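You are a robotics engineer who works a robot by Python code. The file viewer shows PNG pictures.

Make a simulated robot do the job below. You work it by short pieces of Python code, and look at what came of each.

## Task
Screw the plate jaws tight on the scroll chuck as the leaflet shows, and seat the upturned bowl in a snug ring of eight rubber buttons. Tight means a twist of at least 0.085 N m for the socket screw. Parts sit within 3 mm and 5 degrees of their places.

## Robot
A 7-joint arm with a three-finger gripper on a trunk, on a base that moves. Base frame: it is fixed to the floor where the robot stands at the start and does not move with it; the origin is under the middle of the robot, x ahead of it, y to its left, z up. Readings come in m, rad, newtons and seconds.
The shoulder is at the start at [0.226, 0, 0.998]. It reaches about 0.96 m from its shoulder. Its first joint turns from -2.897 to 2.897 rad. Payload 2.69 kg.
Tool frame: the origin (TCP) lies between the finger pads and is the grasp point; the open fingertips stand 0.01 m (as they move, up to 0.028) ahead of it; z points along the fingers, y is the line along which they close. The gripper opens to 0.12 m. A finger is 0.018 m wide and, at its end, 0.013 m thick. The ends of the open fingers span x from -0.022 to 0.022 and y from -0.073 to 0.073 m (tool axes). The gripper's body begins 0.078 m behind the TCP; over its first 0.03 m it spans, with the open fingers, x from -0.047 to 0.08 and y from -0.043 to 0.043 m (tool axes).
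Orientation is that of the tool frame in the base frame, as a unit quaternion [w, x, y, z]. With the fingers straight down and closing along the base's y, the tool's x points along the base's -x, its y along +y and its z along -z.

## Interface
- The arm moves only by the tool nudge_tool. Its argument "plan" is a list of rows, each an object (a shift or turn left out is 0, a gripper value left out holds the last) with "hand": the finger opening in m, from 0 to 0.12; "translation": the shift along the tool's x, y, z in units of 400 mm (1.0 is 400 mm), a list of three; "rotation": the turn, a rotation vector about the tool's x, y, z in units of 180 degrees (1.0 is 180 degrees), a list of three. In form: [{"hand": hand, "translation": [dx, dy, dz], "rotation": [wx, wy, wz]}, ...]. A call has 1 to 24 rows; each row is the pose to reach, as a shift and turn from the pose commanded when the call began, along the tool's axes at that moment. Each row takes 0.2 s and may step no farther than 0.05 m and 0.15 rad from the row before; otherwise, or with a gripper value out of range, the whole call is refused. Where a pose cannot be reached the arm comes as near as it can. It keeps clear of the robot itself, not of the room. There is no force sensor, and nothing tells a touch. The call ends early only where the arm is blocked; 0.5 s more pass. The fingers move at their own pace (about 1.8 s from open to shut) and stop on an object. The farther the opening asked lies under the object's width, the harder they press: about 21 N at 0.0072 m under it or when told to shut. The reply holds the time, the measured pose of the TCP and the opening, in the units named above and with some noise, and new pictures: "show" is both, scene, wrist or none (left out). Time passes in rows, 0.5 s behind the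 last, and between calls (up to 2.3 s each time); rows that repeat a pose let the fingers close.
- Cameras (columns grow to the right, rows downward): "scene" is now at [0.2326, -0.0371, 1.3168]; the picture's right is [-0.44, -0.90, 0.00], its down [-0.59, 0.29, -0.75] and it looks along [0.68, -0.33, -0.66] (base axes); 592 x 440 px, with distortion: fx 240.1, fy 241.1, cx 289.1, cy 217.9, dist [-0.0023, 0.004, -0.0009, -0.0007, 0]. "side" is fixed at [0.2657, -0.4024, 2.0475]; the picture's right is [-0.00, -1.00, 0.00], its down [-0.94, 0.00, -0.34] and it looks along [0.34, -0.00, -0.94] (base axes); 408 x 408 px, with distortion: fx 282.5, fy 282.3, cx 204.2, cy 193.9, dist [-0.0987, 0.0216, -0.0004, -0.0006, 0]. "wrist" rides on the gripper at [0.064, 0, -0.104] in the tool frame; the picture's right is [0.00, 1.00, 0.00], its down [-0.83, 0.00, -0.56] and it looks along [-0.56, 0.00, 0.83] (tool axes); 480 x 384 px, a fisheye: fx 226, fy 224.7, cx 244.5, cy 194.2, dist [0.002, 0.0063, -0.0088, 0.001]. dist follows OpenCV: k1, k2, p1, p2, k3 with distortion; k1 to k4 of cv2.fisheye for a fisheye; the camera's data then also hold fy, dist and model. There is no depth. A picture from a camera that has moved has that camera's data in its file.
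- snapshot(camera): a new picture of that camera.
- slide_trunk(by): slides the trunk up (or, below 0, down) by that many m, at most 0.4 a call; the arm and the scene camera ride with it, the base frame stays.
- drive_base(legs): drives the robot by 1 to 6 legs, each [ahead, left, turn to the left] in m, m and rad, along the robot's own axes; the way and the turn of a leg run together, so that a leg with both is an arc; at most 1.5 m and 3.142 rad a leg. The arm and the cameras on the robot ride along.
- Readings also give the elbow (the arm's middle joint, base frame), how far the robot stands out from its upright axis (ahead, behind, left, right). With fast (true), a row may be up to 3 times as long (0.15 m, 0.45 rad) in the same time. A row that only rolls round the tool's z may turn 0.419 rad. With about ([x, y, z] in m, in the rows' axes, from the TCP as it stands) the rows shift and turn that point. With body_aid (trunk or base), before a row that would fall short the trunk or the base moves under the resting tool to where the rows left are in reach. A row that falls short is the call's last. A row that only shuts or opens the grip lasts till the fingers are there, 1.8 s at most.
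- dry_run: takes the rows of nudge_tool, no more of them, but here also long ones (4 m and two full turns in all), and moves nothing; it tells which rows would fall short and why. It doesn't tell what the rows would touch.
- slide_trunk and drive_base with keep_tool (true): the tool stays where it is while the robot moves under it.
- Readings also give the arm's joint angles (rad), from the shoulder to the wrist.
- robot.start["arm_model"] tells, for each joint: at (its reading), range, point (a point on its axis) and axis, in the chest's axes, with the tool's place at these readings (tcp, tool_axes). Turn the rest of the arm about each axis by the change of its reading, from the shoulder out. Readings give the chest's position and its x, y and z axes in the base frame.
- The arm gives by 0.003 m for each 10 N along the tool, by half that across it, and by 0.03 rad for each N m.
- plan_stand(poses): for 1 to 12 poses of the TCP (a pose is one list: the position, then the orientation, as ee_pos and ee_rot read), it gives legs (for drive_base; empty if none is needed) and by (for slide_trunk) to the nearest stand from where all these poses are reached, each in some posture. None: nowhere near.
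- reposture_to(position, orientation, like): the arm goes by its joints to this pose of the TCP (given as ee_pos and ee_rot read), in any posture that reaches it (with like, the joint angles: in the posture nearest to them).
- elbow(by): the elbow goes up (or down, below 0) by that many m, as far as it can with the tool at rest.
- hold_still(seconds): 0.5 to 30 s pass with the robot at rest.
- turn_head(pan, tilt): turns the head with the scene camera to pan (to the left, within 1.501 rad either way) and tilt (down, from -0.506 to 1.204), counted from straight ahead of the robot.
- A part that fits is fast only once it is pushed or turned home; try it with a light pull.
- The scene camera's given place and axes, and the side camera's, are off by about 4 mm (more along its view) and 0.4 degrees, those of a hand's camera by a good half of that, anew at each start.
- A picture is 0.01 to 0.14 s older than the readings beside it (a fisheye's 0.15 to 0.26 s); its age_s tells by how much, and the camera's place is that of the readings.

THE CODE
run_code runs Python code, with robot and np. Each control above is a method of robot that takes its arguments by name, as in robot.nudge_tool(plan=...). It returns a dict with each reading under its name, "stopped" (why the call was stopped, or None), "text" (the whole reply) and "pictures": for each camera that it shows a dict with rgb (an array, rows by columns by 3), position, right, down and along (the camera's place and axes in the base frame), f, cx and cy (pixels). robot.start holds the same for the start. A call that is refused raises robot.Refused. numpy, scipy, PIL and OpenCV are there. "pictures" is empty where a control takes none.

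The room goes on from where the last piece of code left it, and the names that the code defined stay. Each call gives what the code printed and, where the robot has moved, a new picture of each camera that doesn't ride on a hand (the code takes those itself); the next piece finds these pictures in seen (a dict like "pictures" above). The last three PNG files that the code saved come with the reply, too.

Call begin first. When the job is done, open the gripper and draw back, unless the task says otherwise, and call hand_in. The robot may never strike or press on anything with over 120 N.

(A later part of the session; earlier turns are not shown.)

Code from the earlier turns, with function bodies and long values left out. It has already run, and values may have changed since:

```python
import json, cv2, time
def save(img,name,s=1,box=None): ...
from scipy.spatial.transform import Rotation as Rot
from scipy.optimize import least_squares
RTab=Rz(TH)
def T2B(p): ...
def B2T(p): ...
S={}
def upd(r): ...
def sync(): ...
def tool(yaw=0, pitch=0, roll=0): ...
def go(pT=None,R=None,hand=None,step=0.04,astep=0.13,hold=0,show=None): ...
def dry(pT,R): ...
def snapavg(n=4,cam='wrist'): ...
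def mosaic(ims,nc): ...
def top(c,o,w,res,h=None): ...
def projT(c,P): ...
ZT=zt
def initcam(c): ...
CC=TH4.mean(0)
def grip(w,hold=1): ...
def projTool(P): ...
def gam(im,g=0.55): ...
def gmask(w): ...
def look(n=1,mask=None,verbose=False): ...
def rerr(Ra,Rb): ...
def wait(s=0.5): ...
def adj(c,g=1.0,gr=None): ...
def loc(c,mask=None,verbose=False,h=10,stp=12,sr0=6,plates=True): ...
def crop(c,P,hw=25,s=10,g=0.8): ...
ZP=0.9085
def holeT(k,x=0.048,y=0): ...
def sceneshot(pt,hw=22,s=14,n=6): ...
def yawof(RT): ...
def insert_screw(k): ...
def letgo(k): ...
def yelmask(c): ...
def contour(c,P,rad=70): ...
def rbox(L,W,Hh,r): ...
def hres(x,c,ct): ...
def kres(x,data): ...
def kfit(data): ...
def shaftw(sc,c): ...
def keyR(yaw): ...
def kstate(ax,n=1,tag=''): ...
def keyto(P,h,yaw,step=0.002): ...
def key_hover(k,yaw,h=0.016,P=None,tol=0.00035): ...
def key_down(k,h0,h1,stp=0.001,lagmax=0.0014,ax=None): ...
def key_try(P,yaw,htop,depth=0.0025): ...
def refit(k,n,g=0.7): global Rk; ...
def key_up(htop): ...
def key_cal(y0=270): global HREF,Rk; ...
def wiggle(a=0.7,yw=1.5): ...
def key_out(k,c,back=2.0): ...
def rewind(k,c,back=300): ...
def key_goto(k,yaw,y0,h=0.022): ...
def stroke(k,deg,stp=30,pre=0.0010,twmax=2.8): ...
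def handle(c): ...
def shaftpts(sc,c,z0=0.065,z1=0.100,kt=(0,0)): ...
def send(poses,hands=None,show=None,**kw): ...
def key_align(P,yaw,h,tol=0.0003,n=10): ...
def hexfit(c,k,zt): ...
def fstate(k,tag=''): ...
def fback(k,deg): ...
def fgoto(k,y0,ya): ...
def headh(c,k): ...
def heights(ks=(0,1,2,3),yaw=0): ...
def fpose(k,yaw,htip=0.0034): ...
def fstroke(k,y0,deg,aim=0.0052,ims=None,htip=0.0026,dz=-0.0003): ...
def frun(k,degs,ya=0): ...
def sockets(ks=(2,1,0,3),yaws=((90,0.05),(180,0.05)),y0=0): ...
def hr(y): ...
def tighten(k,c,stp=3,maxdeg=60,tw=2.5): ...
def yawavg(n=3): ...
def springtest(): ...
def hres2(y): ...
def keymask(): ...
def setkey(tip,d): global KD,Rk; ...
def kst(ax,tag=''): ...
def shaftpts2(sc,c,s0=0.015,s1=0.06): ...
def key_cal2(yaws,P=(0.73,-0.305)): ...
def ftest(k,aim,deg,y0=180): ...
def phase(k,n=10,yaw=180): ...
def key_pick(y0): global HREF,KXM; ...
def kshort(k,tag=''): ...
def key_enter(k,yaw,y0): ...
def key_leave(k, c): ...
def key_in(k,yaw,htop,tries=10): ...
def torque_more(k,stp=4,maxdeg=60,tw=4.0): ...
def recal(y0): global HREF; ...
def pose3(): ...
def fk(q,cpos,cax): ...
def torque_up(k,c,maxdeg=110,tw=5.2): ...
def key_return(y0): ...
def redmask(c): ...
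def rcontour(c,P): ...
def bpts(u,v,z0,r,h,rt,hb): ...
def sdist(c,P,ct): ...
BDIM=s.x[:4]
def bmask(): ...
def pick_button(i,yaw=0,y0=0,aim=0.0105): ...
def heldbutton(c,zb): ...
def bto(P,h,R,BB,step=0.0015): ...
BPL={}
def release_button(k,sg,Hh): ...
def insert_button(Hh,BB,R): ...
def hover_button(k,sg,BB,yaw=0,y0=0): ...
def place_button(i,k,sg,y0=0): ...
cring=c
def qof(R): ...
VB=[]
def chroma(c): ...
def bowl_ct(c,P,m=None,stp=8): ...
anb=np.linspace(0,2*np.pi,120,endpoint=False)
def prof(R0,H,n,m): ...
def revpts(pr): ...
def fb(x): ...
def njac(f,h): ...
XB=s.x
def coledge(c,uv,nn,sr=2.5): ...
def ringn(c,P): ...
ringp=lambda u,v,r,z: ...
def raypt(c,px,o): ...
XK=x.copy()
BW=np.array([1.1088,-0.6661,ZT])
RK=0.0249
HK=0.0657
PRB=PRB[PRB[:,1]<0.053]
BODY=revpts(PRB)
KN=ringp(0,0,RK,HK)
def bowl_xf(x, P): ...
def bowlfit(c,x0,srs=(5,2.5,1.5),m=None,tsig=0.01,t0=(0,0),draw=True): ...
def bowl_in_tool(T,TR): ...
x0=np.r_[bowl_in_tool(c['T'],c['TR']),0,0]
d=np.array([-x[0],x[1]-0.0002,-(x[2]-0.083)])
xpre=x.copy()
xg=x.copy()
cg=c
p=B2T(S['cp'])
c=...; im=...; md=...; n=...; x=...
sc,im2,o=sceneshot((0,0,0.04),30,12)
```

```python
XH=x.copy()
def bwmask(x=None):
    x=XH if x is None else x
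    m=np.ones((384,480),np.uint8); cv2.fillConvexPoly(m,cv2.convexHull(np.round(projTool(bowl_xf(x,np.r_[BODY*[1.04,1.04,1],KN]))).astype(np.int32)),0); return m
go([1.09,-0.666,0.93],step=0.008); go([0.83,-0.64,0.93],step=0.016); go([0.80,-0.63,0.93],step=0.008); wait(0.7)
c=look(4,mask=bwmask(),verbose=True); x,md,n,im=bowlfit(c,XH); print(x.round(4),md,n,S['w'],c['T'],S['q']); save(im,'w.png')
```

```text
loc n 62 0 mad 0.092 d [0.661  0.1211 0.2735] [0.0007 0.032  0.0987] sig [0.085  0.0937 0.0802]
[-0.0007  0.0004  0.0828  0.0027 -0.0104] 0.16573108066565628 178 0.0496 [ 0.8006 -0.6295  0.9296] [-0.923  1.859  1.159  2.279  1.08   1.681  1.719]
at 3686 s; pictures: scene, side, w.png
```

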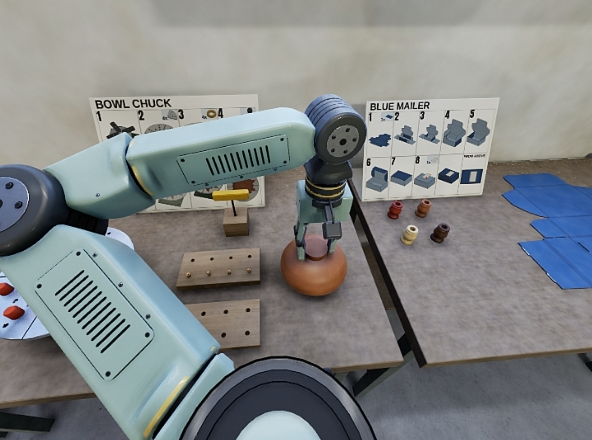

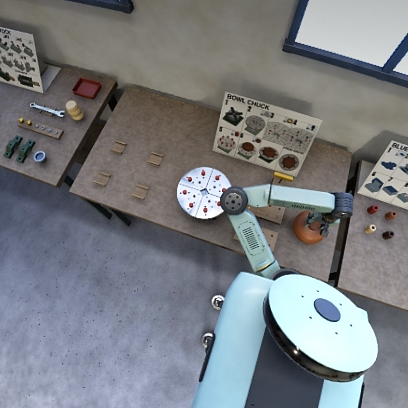

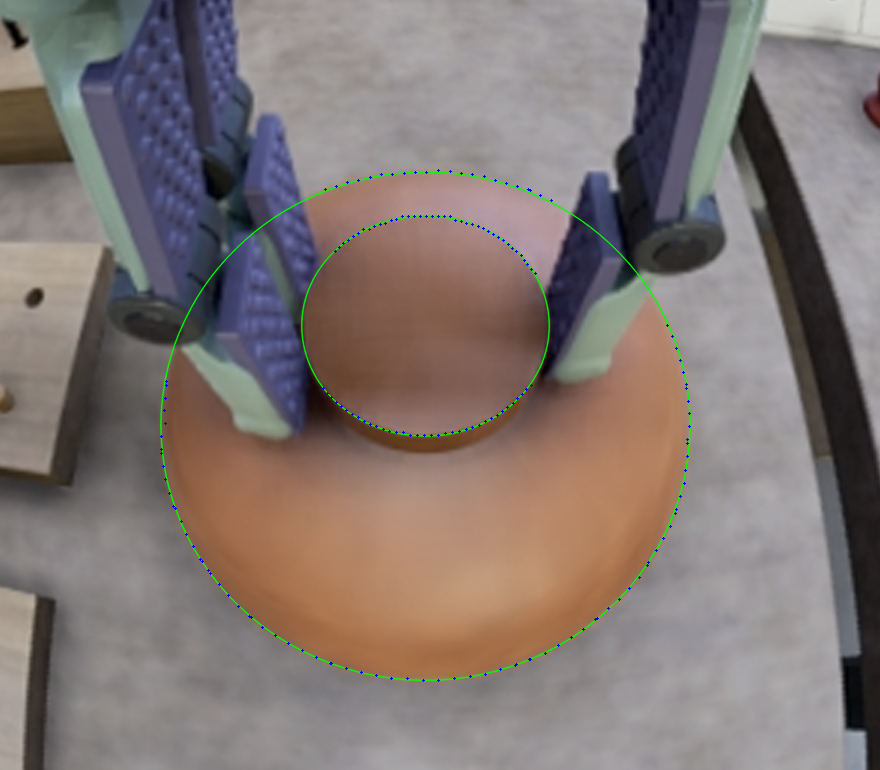

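```python
go([0.80,-0.63,0.94],step=0.005)
r=upd(robot.drive_base(legs=[[-0.05,0,0],[0,0.29,0]],keep_tool=True)); print(r['text']); sync()
print(B2T([*r['robot x, y, heading'][:2],0]),B2T(S['p']))
wait(0.7); c=look(4,mask=bwmask(),verbose=True); adj(c); x,md,n,im=bowlfit(c,XH); print(x.round(4),md,n,S['w'],c['T'],S['q'])
dry([0.784,-0.149,1.03],tool(0))
```

```text
t: 3694.8
ee_pos: [0.5451, -0.8637, 0.9412]
ee_rot: [-0.001, 0.167, 0.986, -0.002]
gripper_width: 0.0496
joint angles: [-0.024, 1.972, 1.489, 1.583, 1.168, 1.639, 1.571]
elbow: [0.6306, -0.5133, 1.1365]
trunk travel left (down, up): [-0.571, 0.043]
robot x, y, heading: [0.1116, -0.3174, -0.311]
stands out: [0.647, 0.306, 0.306, 0.431]
chest position: [0.233, -0.3543, 0.9925]
chest axes: [[0.9498, -0.3129, -0.0001], [0.3129, 0.9498, 0.0001], [0.0, -0.0001, 1.0]]
head pan, tilt: [-0.099, 0.798]
[ 0.2109 -0.2621  0.    ] [ 0.8016 -0.6329  0.9412]
loc n 60 0 mad 0.093 d [ 0.203   0.6881 -0.813 ] [-0.0282  0.0498  0.1151] sig [0.0924 0.1344 0.0804]
[-0.0006  0.0005  0.0827  0.003  -0.0106] 0.16388863082371202 176 0.0496 [ 0.8017 -0.632   0.9402] [-0.024  1.972  1.489  1.583  1.166  1.639  1.571]
every row is in reach
at 3696 s; pictures: scene, side
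```

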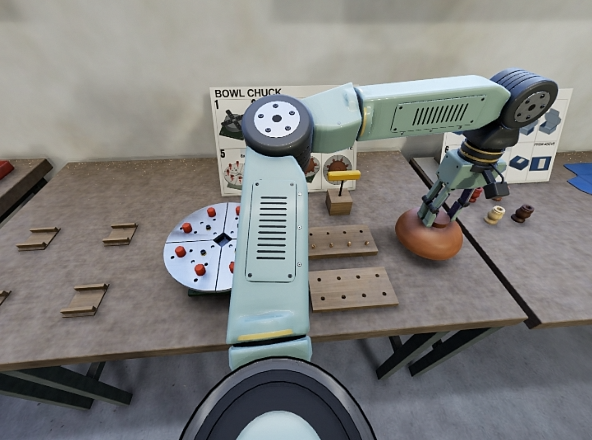

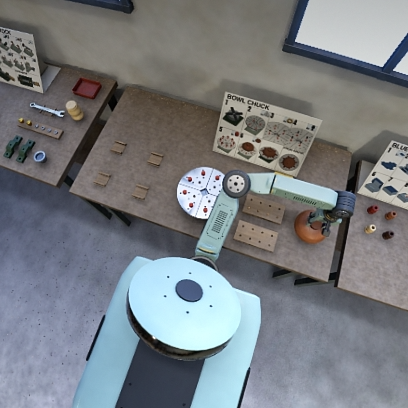

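```python
go([0.784,-0.60,0.965],tool(0),step=0.01); go([0.784,-0.44,0.975],step=0.016); go([0.784,-0.39,1.028],step=0.014); go([0.784,-0.19,1.028],step=0.016); go([CC[0],CC[1],1.028],step=0.008); wait(0.8)
c=look(4,mask=bwmask(),verbose=True); adj(c); x,md,n,im=bowlfit(c,XH); print(x.round(4),md,n,S['w'],c['T'],rerr(c['TR'],RTab.T@tool(0)),S['q'])
print('rim centre - CC',(c['T']+c['TR']@x[:3]-np.r_[CC[:2],ZP])*1e3)
save(gam(c['rgb'][::-1,::-1],0.8),'w.png',3,box=(70,100,400,384)); sc,im2,o=sceneshot((0,0,0.09),62,8); save(im2,'s.png')
```

```text
loc n 146 221 mad 0.061 d [ 0.3662 -0.1157  0.014 ] [-0.0406 -0.0237 -0.1218] sig [0.0638 0.0625 0.0363]
[-0.0001  0.0004  0.0854  0.0048 -0.0007] 0.14017786704882246 174 0.0496 [ 0.7846 -0.1495  1.0276] [ 0.1638 -0.0751  0.1035] [-1.375  1.932  1.028  1.986  1.     1.876  2.36 ]
rim centre - CC [ 0.7759  0.1234 33.7389]
at 3707 s; pictures: scene, side, w.png, s.png
```

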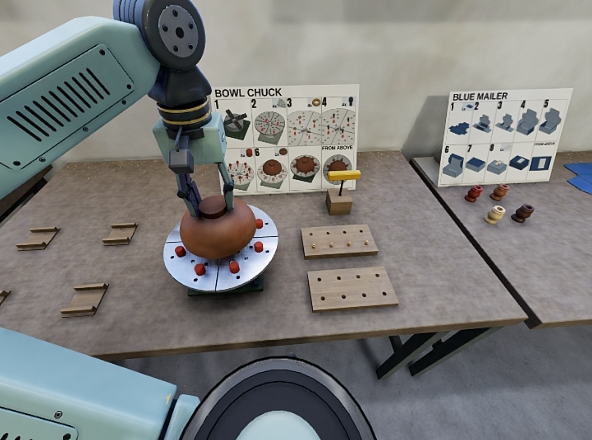

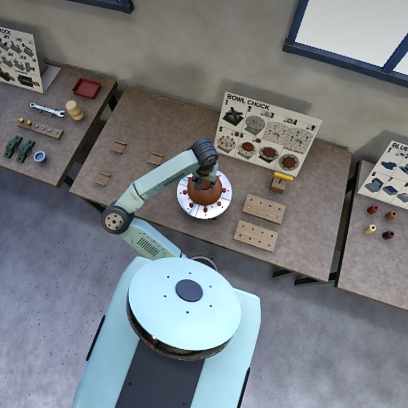

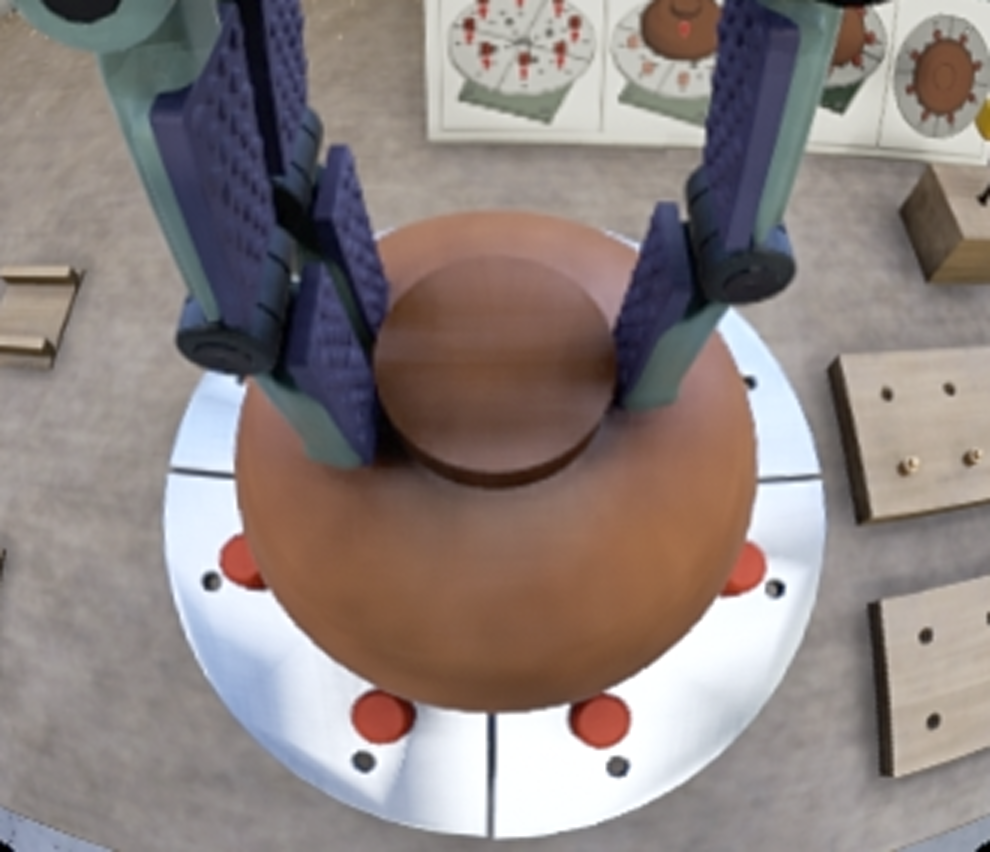

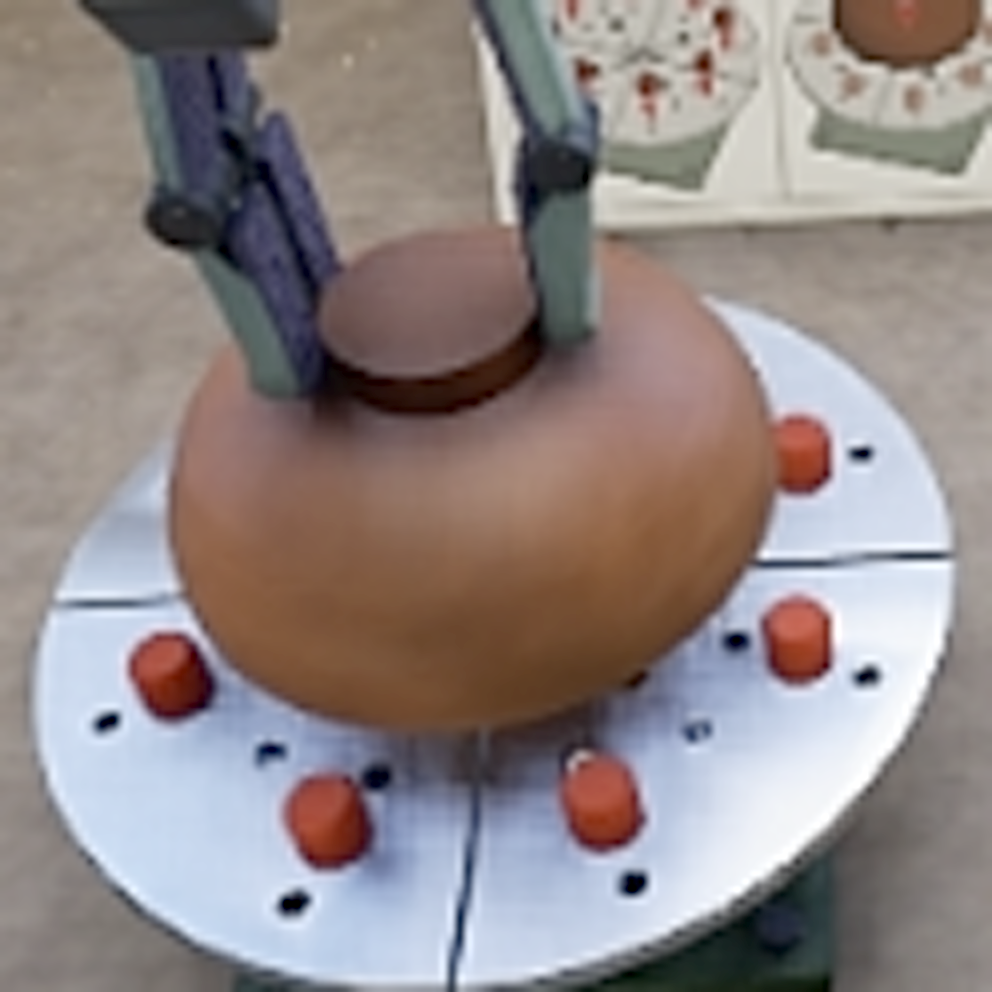

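```python
def kfit(c,x0):
    m=gmask(c['w']); x=np.array(x0,float)
    for sr in (2.5,1.5):
        uk=projTool(bowl_xf(x,KN)); t=np.roll(uk,-1,0)-np.roll(uk,1,0); t/=np.linalg.norm(t,axis=1)[:,None]; nk=np.c_[t[:,1],-t[:,0]]; nk*=np.sign(((uk-uk.mean(0))*nk).sum())
        off,st_=coledge(c,uk,nk,sr); ok=(st_>5)&(m[np.round(uk[:,1]).astype(int),np.round(uk[:,0]).astype(int)]>0); tg=uk+off[:,None]*nk
        s=least_squares(lambda y:((projTool(bowl_xf(np.r_[y,x[3:]],KN))-tg)*nk).sum(1)[ok],x[:3],x_scale=1e-3,loss='cauchy',f_scale=0.5); x[:3]=s.x
    return x[:3]*1e3,ok.sum()
print(kfit(cg,XH),kfit(c,XH))
ims=[]
for cc_ in (cg,c):
    uv=np.array([479,383])-projTool([[0,0,0.018]])[0]; o=np.round(uv).astype(int)-55
    im=gam(cv2.resize(cc_['rgb'][::-1,::-1][o[1]:o[1]+110,o[0]:o[0]+110],None,fx=7,fy=7,interpolation=cv2.INTER_CUBIC),0.65).copy()
    q=(np.array([479,383])-projTool(bowl_xf(XH,KN))-o+.5)*7-.5
    for a in q[::3]: cv2.circle(im,tuple(np.round(a).astype(int)),1,(0,255,0),-1)
    ims.append(im)
save(mosaic(ims,2),'w.png')
```

```text
(array([-0.7012,  0.4207, 82.8519]), np.int64(70)) (array([-0.3329,  0.3947, 85.9705]), np.int64(78))
at 3707 s; pictures: w.png
```

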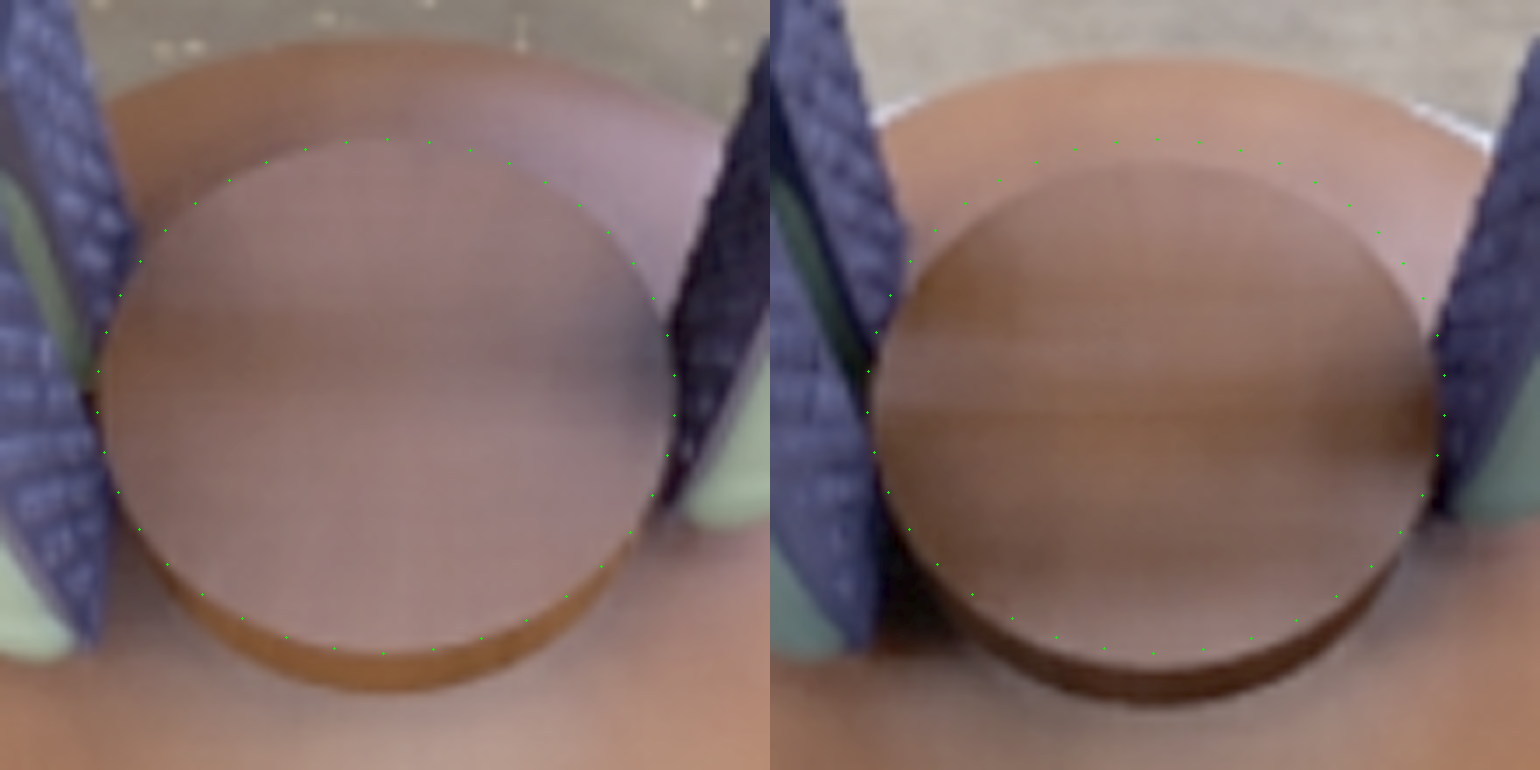

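```python
XH=x.copy(); RC=np.mean([holeT(k,0.0776,s_*0.0321) for k in range(4) for s_ in (1,-1)],0); print(RC,np.mean(list(BPL.values()),0))
def bstate(n=3):
    global XH
    c=look(n,mask=bwmask()); x,md,n_,im=bowlfit(c,XH,srs=(4,2,1.5),draw=False); XH=x.copy(); P=c['T']+c['TR']@x[:3]
    ax=c['TR']@Rot.from_rotvec([x[3],x[4],0]).as_matrix()@[0,0,-1]
    print('rim-ring mm',np.round((P-RC)*1e3,2),'in hand',np.round(x[:3]*1e3,2),'axis deg',np.round(np.degrees(ax[:2]),2),'lag',np.round((c['T']-B2T(S['cp']))*1e3,2),'n',c['n'],'md %.2f'%md); c['P']=P; c['x']=x; return c
go(np.r_[RC[:2],ZP+0.0215]-RTab.T@tool(0)@XH[:3],tool(0),step=0.005); wait(0.5); c=bstate(); adj(c,0.7)
save(gam(c['rgb'][::-1,::-1],0.8),'w.png',3,box=(70,100,400,384))
```

```text
[ 0.7839 -0.1487  0.9085] [ 0.7838 -0.1487  0.9085]
rim-ring mm [-0.09  0.23 22.86] in hand [-0.08  0.44 85.38] axis deg [-0.01  0.57] lag [-0.05  0.64  1.39] n 164 md 0.15
at 3708 s; pictures: scene, side, w.png
```

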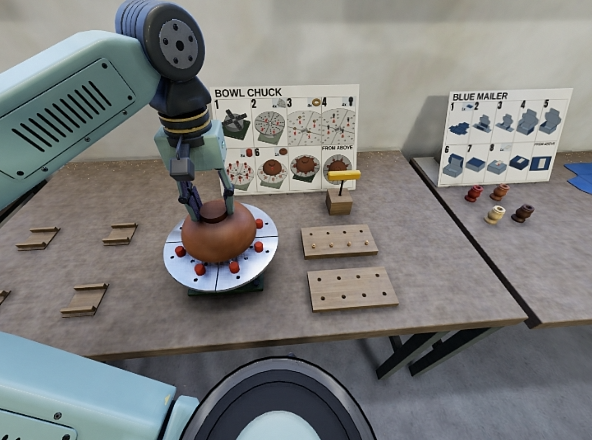

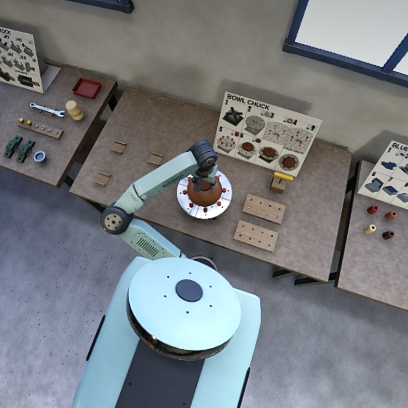

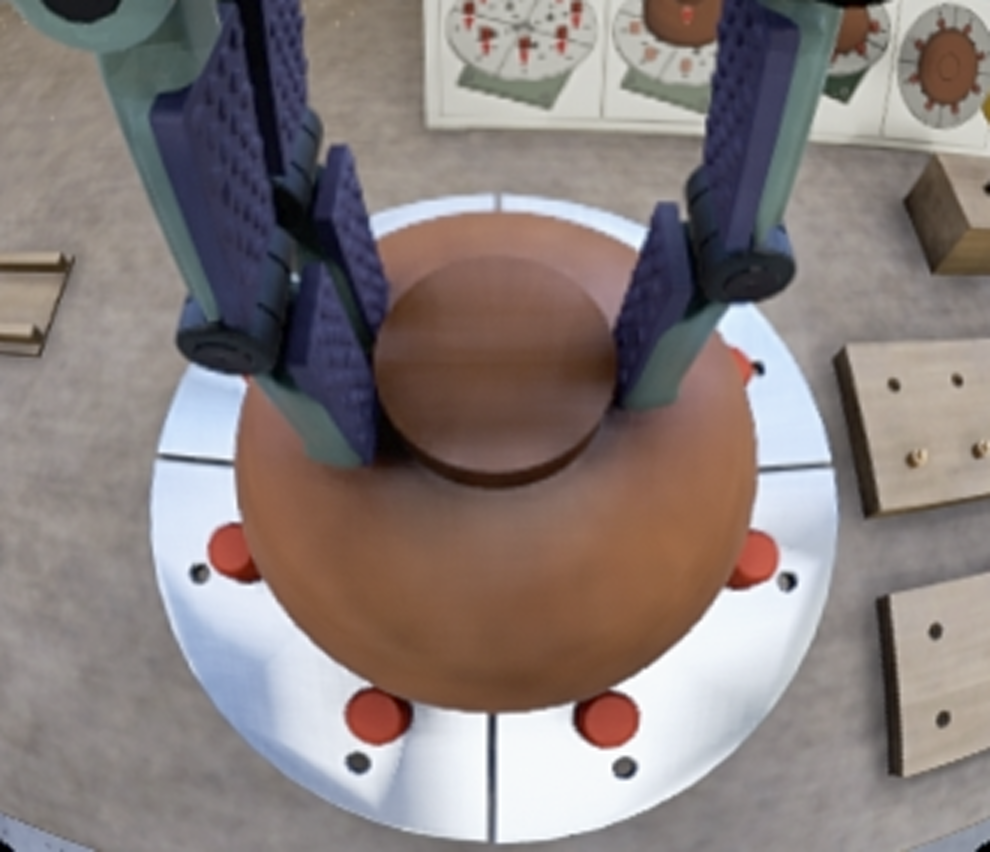

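```python
for hz in (0.0175,0.014,0.0105):
    Rt=tool(0); go(np.r_[RC[:2],ZP+hz]-RTab.T@Rt@XH[:3],Rt,step=0.003); wait(0.5); c=bstate(2); lag=c['T']-B2T(S['cp'])
    if lag[2]>0.002: print('held up'); break
    if np.linalg.norm((c['P']-RC)[:2])>0.0007:
        S['cp']=S['cp']+0.6*T2B([lag[0],lag[1],0]); go(np.r_[RC[:2],ZP+hz]-RTab.T@Rt@XH[:3],Rt); wait(0.5); c=bstate(2)
save(gam(c['rgb'][::-1,::-1],0.8),'w.png',3,box=(70,100,400,384)); sc,im2,o=sceneshot((0,0,0.08),62,8); save(im2,'s.png')
```

```text
rim-ring mm [ 0.12  0.38 16.96] in hand [-0.08  0.43 85.37] axis deg [-0.08  0.06] lag [ 0.01  0.06 -0.56] n 154 md 0.15
rim-ring mm [-0.64  0.41 13.65] in hand [-0.1   0.43 85.4 ] axis deg [-0.02  0.06] lag [-0.7   0.08 -0.32] n 154 md 0.14
rim-ring mm [-0.61  0.4  13.72] in hand [-0.11  0.43 85.35] axis deg [-0.02  0.05] lag [-0.66  0.05 -0.33] n 154 md 0.14
rim-ring mm [ 0.1   0.19 10.23] in hand [-0.08  0.43 85.33] axis deg [-0.02  0.06] lag [ 0.08 -0.13 -0.29] n 150 md 0.15
at 3713 s; pictures: scene, side, w.png, s.png
```

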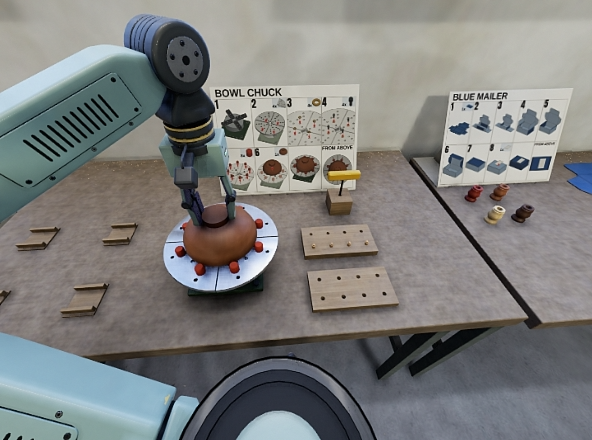

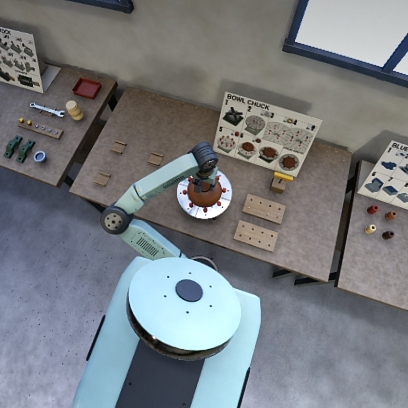

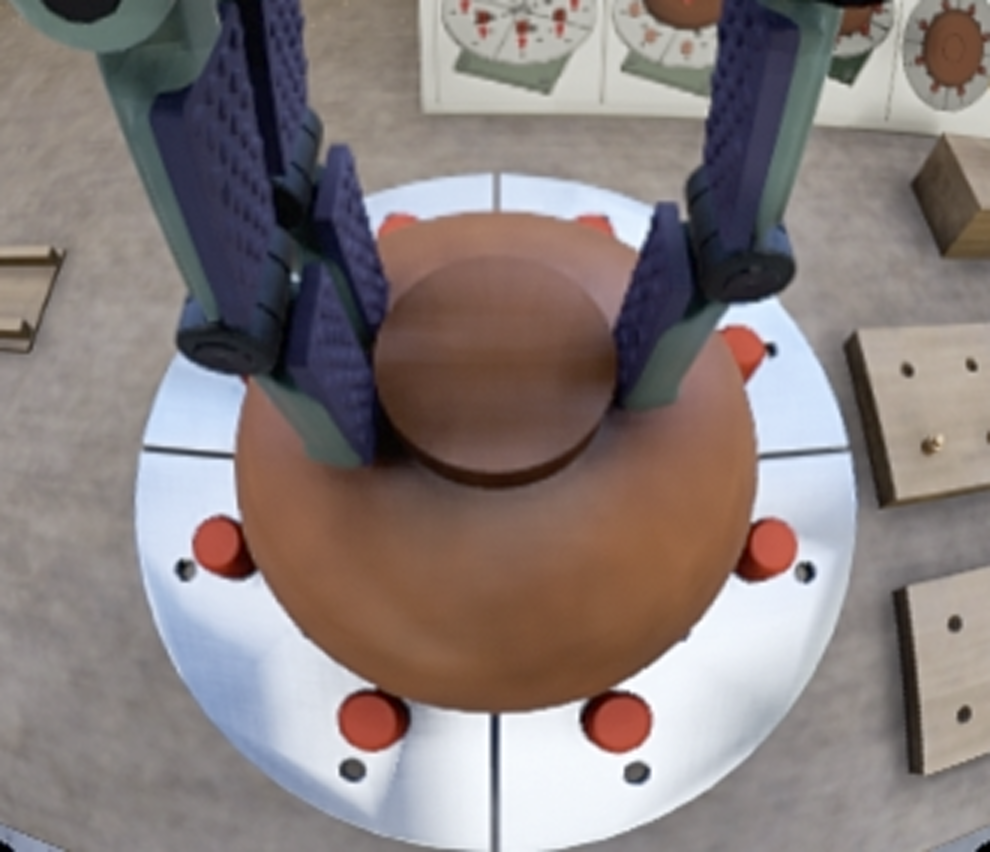

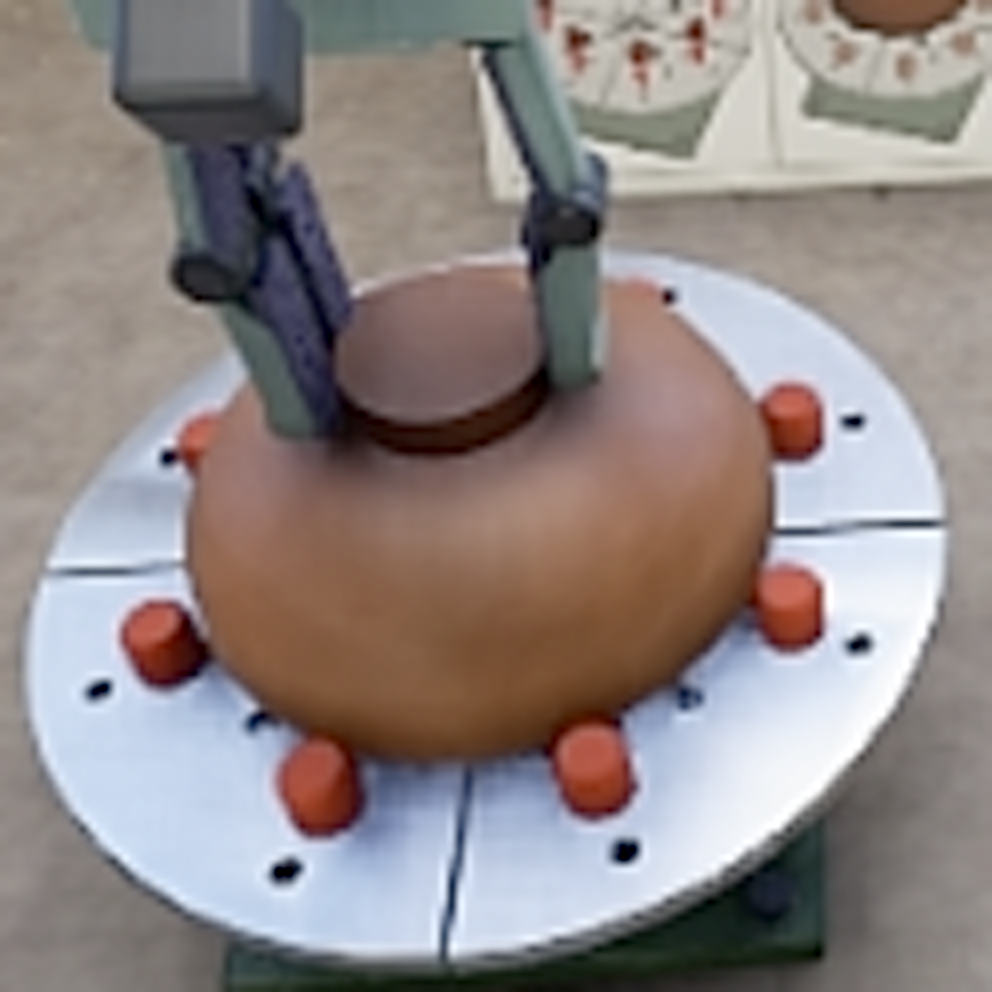

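```python
XH0=XH.copy()
for hz in (0.007,0.004,0.0015,0.0,-0.0012,-0.0024):
    Rt=tool(0); go(np.r_[RC[:2],ZP+hz]-RTab.T@Rt@XH0[:3],Rt,step=0.002); wait(0.5); print(hz,end=' '); c=bstate(2); lag=c['T']-B2T(S['cp'])
    if c['P'][2]-(ZP+hz)>0.0015: print('resting'); break
save(gam(c['rgb'][::-1,::-1],0.8),'w.png',3,box=(70,100,400,384)); sc,im2,o=sceneshot((0,0,0.075),62,8); save(im2,'s.png')
```

```text
0.007 rim-ring mm [ 0.16 -0.79  6.75] in hand [-0.1   0.42 85.39] axis deg [-0.06  0.06] lag [ 0.08 -1.09 -0.2 ] n 148 md 0.15
0.004 rim-ring mm [ 0.15 -0.16  3.38] in hand [-0.07  0.44 85.33] axis deg [-0.07  0.08] lag [ 0.1  -0.47 -0.63] n 146 md 0.15
0.0015 rim-ring mm [ 0.13 -0.22  1.9 ] in hand [-0.07  0.42 85.3 ] axis deg [-0.08  0.03] lag [ 0.06 -0.55  0.37] n 138 md 0.15
0.0 rim-ring mm [ 0.25 -0.21  1.48] in hand [-0.06  0.45 85.32] axis deg [-0.34  0.06] lag [ 0.12 -0.58  1.46] n 137 md 0.15
-0.0012 rim-ring mm [-0.02 -0.22  1.51] in hand [-0.07  0.44 85.32] axis deg [-0.33  0.06] lag [-0.31 -0.6   2.7 ] n 138 md 0.13
resting
at 3718 s; pictures: scene, side, w.png, s.png
```

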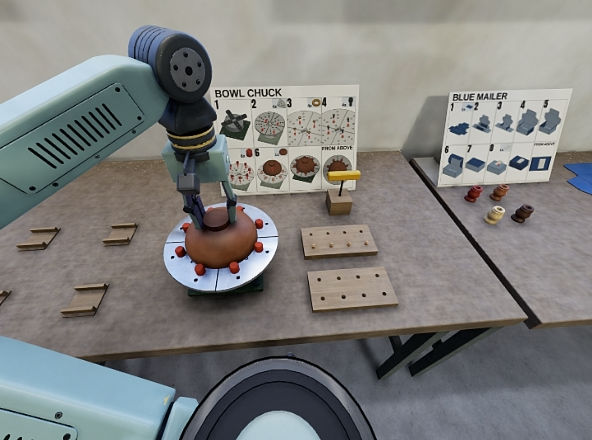

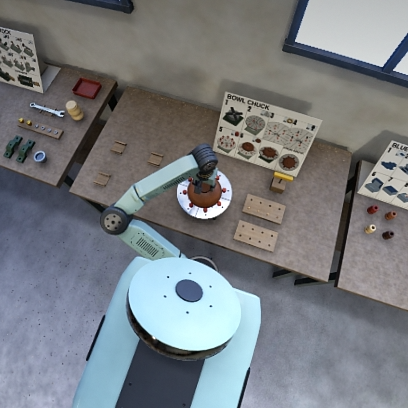

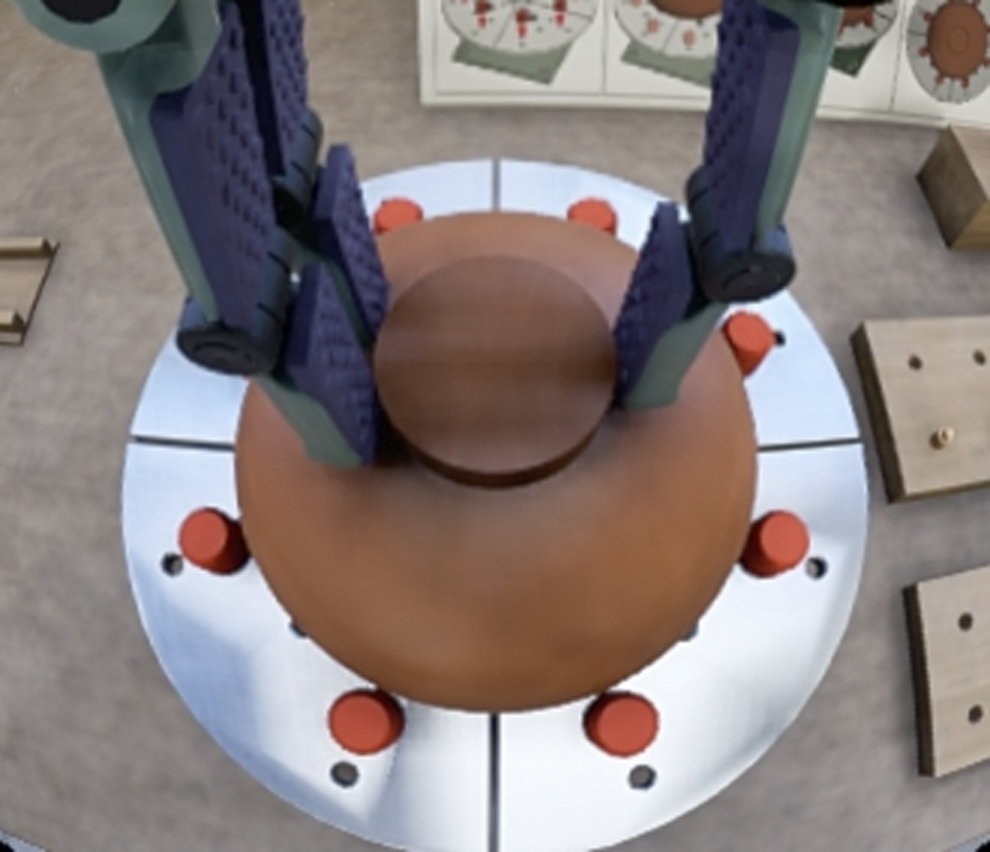

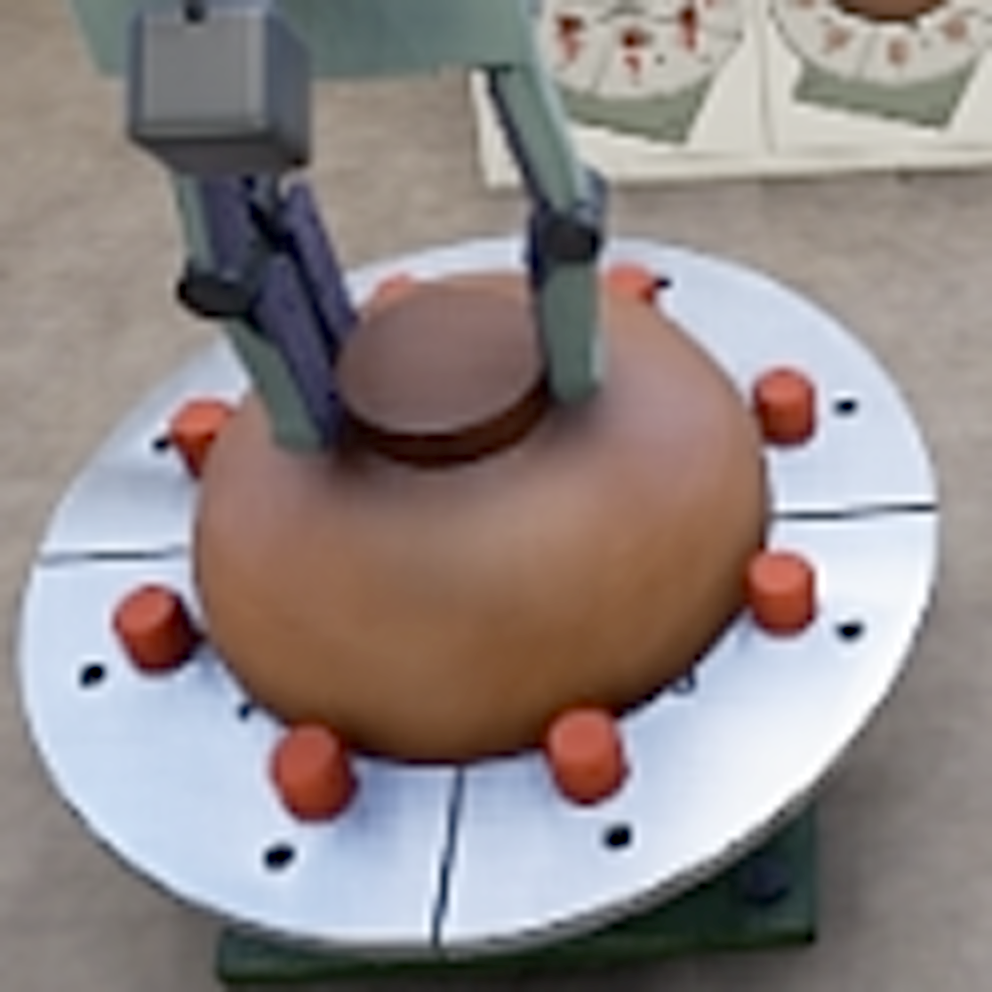

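```python
go(B2T(S['cp'])+[0,0,0.0021]); wait(0.5); c=bstate(2)
grip(0.0465,2); grip(0.052,2); grip(0.066,2); wait(0.5); c=bstate(2)
p=B2T(S['cp']); go(p+[0,0,0.02],step=0.005); go(p+[0,0,0.045],step=0.012); grip(0.12,2)
def seatmask(c0):
    m=np.ones((384,480),np.uint8); cv2.fillConvexPoly(m,cv2.convexHull(np.round(projT(c0,np.r_[BODY*[1.05,1.05,1],KN*[1.1,1.1,1.03]]+RC)).astype(np.int32)),0); return m
def lookb(n=4):
    c=snapavg(n); m=gmask(S['w'])&seatmask(initcam(c)); c=loc(c,m,True); c['mask']=m; return c
VF=[]
for p,R in (([0.784,-0.149,1.04],tool(0)),([0.73,-0.149,1.04],tool(0)),([0.70,-0.149,1.02],tool(0))):
    go(p,R,step=0.02); wait(0.7); VF.append(lookb()); print(S['q'])
save(mosaic([crop(c,RC+[0,0,0.02],135,2,0.8)[0] for c in VF],3),'w.png')
```

```text
rim-ring mm [-0.09 -0.2   1.48] in hand [-0.07  0.45 85.32] axis deg [-0.33  0.07] lag [-0.28 -0.57  0.57] n 138 md 0.14
rim-ring mm [-0.07 -0.11  1.44] in hand [-0.07  0.48 85.34] axis deg [-0.36  0.09] lag [-0.26 -0.49  0.55] n 135 md 0.14
loc n 186 352 mad 0.064 d [ 0.7723  1.4181 -0.1042] [ 0.1234 -0.0115 -0.0845] sig [0.0564 0.0603 0.0327]
[-1.368  1.939  1.009  1.965  0.99   1.899  2.368]
loc n 149 332 mad 0.066 d [-0.6071  0.4408  0.3556] [0.0755 0.0751 0.0683] sig [0.1157 0.082  0.0497]
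[-1.485  1.911  0.906  2.101  0.909  1.913  2.32 ]
loc n 168 277 mad 0.077 d [-0.7761  0.7225  0.2327] [0.0027 0.0824 0.0453] sig [0.1144 0.0673 0.0384]
[-1.583  1.892  0.887  2.215  0.881  1.868  2.316]
at 3729 s; pictures: scene, side, w.png
```

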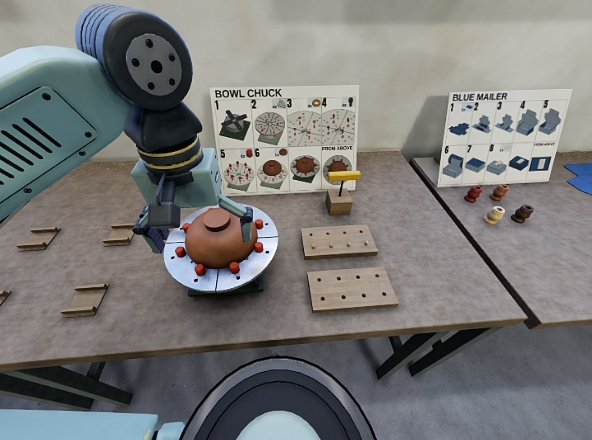

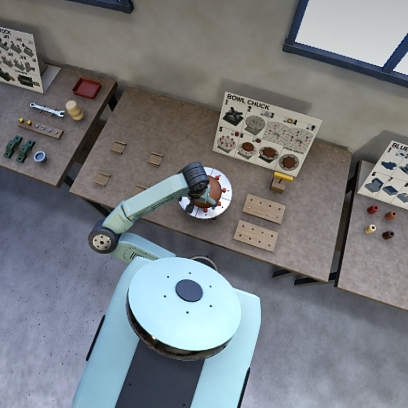

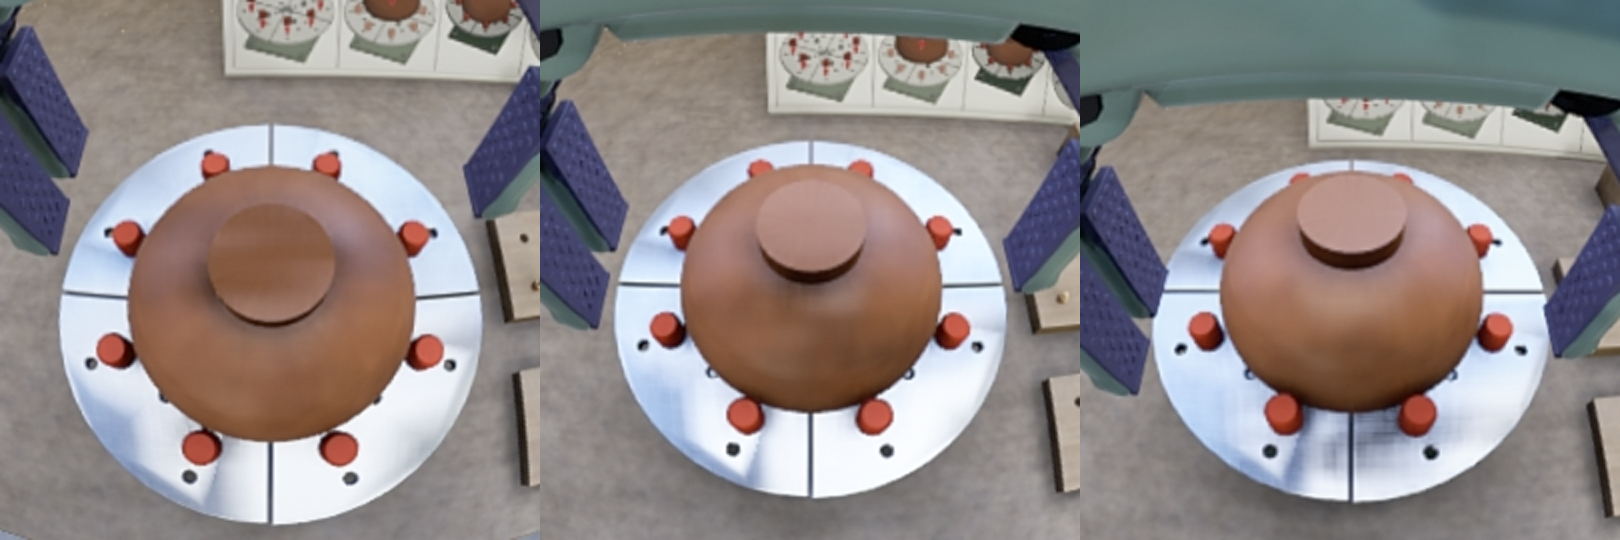

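```python
def knobfit(V,x,fixr=None):
    x=np.array(x,float)
    for it,sr in enumerate((3,2,1.5)):
        D=[]
        for c in V:
            uv,nn=ringn(c,ringp(*x)); off,st_=coledge(c,uv,nn,sr); ok=st_>6; D.append((uv+off[:,None]*nn,nn,ok))
        f=lambda y:np.r_[np.concatenate([((projT(c,ringp(*y))-t)*nn).sum(1)[ok] for c,(t,nn,ok) in zip(V,D)]),0 if fixr is None else (y[2]-fixr)/2e-5]
        s=least_squares(f,x,x_scale=1e-3,loss='soft_l1',f_scale=0.4); x=s.x
    return x,np.median(np.abs(s.fun))
x,md=knobfit(VF,[RC[0],RC[1],RK,ZP+HK]); print('seated: centre',(x[:2]-RC[:2])*1e3,'r',x[2]*1e3,'top above plates',(x[3]-ZP)*1e3,md)
for c in VF:
    x,md=knobfit([c],[RC[0],RC[1],RK,ZP+HK],RK); print('  one view',((x[:2]-RC[:2])*1e3).round(2),round((x[3]-ZP)*1e3,2))
for sel in ((0,1,2,3,4,5),(1,4,5),(4,5,6),(2,3,4)):
    x,md=knobfit([VB[i] for i in sel],XK); print('on table',sel,'r',round(x[2]*1e3,2),'top above table',round((x[3]-ZT)*1e3,2))
for c in VB:
    x,md=knobfit([c],XK,RK); print('  one view',round((x[3]-ZT)*1e3,2))
im=top(cring,np.r_[CC[:2],ZP],0.2,0.0002); save(gam(im,0.9)[450:,:],'ring.png')
```

```text
seated: centre [ 0.1637 -0.4826] r 25.002631438369864 top above plates 66.36402843717937 0.15806499527954998
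  one view [-0.14 -0.28] 67.17
  one view [-0.24 -0.56] 67.05
  one view [-0.43 -0.69] 66.92
on table (0, 1, 2, 3, 4, 5) r 24.94 top above table 65.73
on table (1, 4, 5) r 24.91 top above table 65.82
on table (4, 5, 6) r 24.82 top above table 66.11
on table (2, 3, 4) r 25.02 top above table 65.44
  one view 66.36
  one view 64.79
  one view 68.01
  one view 64.89
  one view 66.0
  one view 66.51
  one view 65.09
at 3729 s; pictures: ring.png
```

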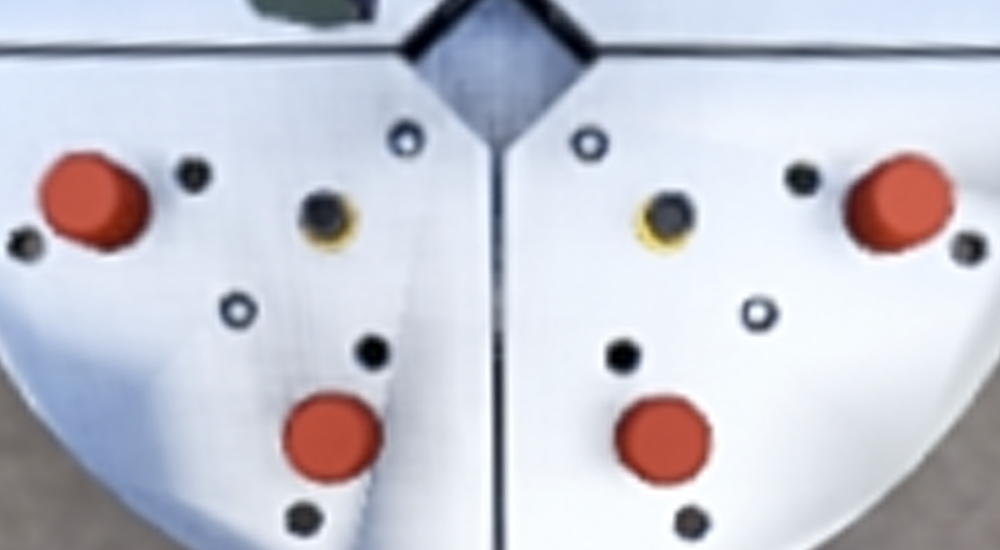

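```python
go([0.70,-0.149,1.05],step=0.02)
for p in ([0.848,-0.149,1.05],[0.89,-0.149,1.07]):
    go(p,tool(0),step=0.025); wait(0.7); VF.append(lookb())
x,md=knobfit(VF,[RC[0],RC[1],RK,ZP+HK]); print('seated: centre',(x[:2]-RC[:2])*1e3,'r',x[2]*1e3,'top above plates',(x[3]-ZP)*1e3,md)
im=gam(top(VF[3],np.r_[RC[:2],ZP+0.012],0.26,0.0003),0.8); save(im,'ring.png')
# buttons: fit the outer outline, away from the bowl
for key in sorted(BPL):
    Hm=holeT(key[0],0.0776,key[1]*0.0321); x=np.r_[Hm]; out=(Hm-RC)/np.linalg.norm(Hm-RC)
    for sr in (2.5,1.5):
        D=[]
        for c in VF:
            P=bpts(*x,*BDIM); uv=projT(c,P); hl=cv2.convexHull(uv.astype(np.float32),returnPoints=False)[:,0]; u_=uv[hl]; t=np.roll(u_,-1,0)-np.roll(u_,1,0); t/=np.linalg.norm(t,axis=1)[:,None]; nn=np.c_[t[:,1],-t[:,0]]; nn*=np.sign(((u_-u_.mean(0))*nn).sum())
            off,st_=coledge(c,u_,nn,sr); q=np.round(u_+nn*2).astype(int); ok=(st_>15)&(c['mask'][np.clip(q[:,1],0,383),np.clip(q[:,0],0,479)]>0); D.append((c,hl,u_+off[:,None]*nn,nn,ok))
        f=lambda y:np.concatenate([((projT(c,bpts(*y[:3],BDIM[0]+y[3],BDIM[1],BDIM[2]+y[3],BDIM[3])[hl])-t)*nn).sum(1)[ok] for c,hl,t,nn,ok in D])
        s=least_squares(f,np.r_[x,0],x_scale=1e-3,loss='soft_l1',f_scale=0.3); x=s.x[:3]
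    print(key,'off hole mm',np.round((x-Hm)*1e3,2),'dr %.2f'%(s.x[3]*1e3),'radius in ring %.1f'%(np.linalg.norm((x-RC)[:2])*1e3),len(s.fun))
sc=snapavg(6,'scene'); save(gam(sc['rgb'],0.8),'sc.png',5,box=(150,80,400,310))
```

```text
loc n 247 255 mad 0.052 d [-0.0826  0.6641  0.2544] [ 0.0269 -0.0214  0.0116] sig [0.0702 0.0718 0.0343]
loc n 355 225 mad 0.051 d [-0.5913  0.5952  1.266 ] [ 0.0109 -0.0641  0.031 ] sig [0.0747 0.0649 0.0276]
seated: centre [-0.0157 -0.3572] r 24.958692408463037 top above plates 66.64895824592887 0.15421579193126558
(0, -1) off hole mm [-0.55 -0.08  0.64] dr -0.00 radius in ring 83.6 100
(0, 1) off hole mm [-0.35  0.05  0.92] dr -0.04 radius in ring 84.2 108
(1, -1) off hole mm [0.17 0.38 0.76] dr -0.02 radius in ring 84.0 104
(1, 1) off hole mm [ 0.15 -0.15  0.59] dr 0.14 radius in ring 83.3 69
(2, -1) off hole mm [ 0.27  0.24 -0.11] dr -0.01 radius in ring 83.9 75
(2, 1) off hole mm [0.16 0.2  0.72] dr -0.04 radius in ring 83.7 116
(3, -1) off hole mm [-0.08 -0.02  0.81] dr -0.10 radius in ring 83.9 117
(3, 1) off hole mm [-0.3  -0.21  0.49] dr -0.08 radius in ring 83.6 101
at 3734 s; pictures: scene, side, ring.png, sc.png
```

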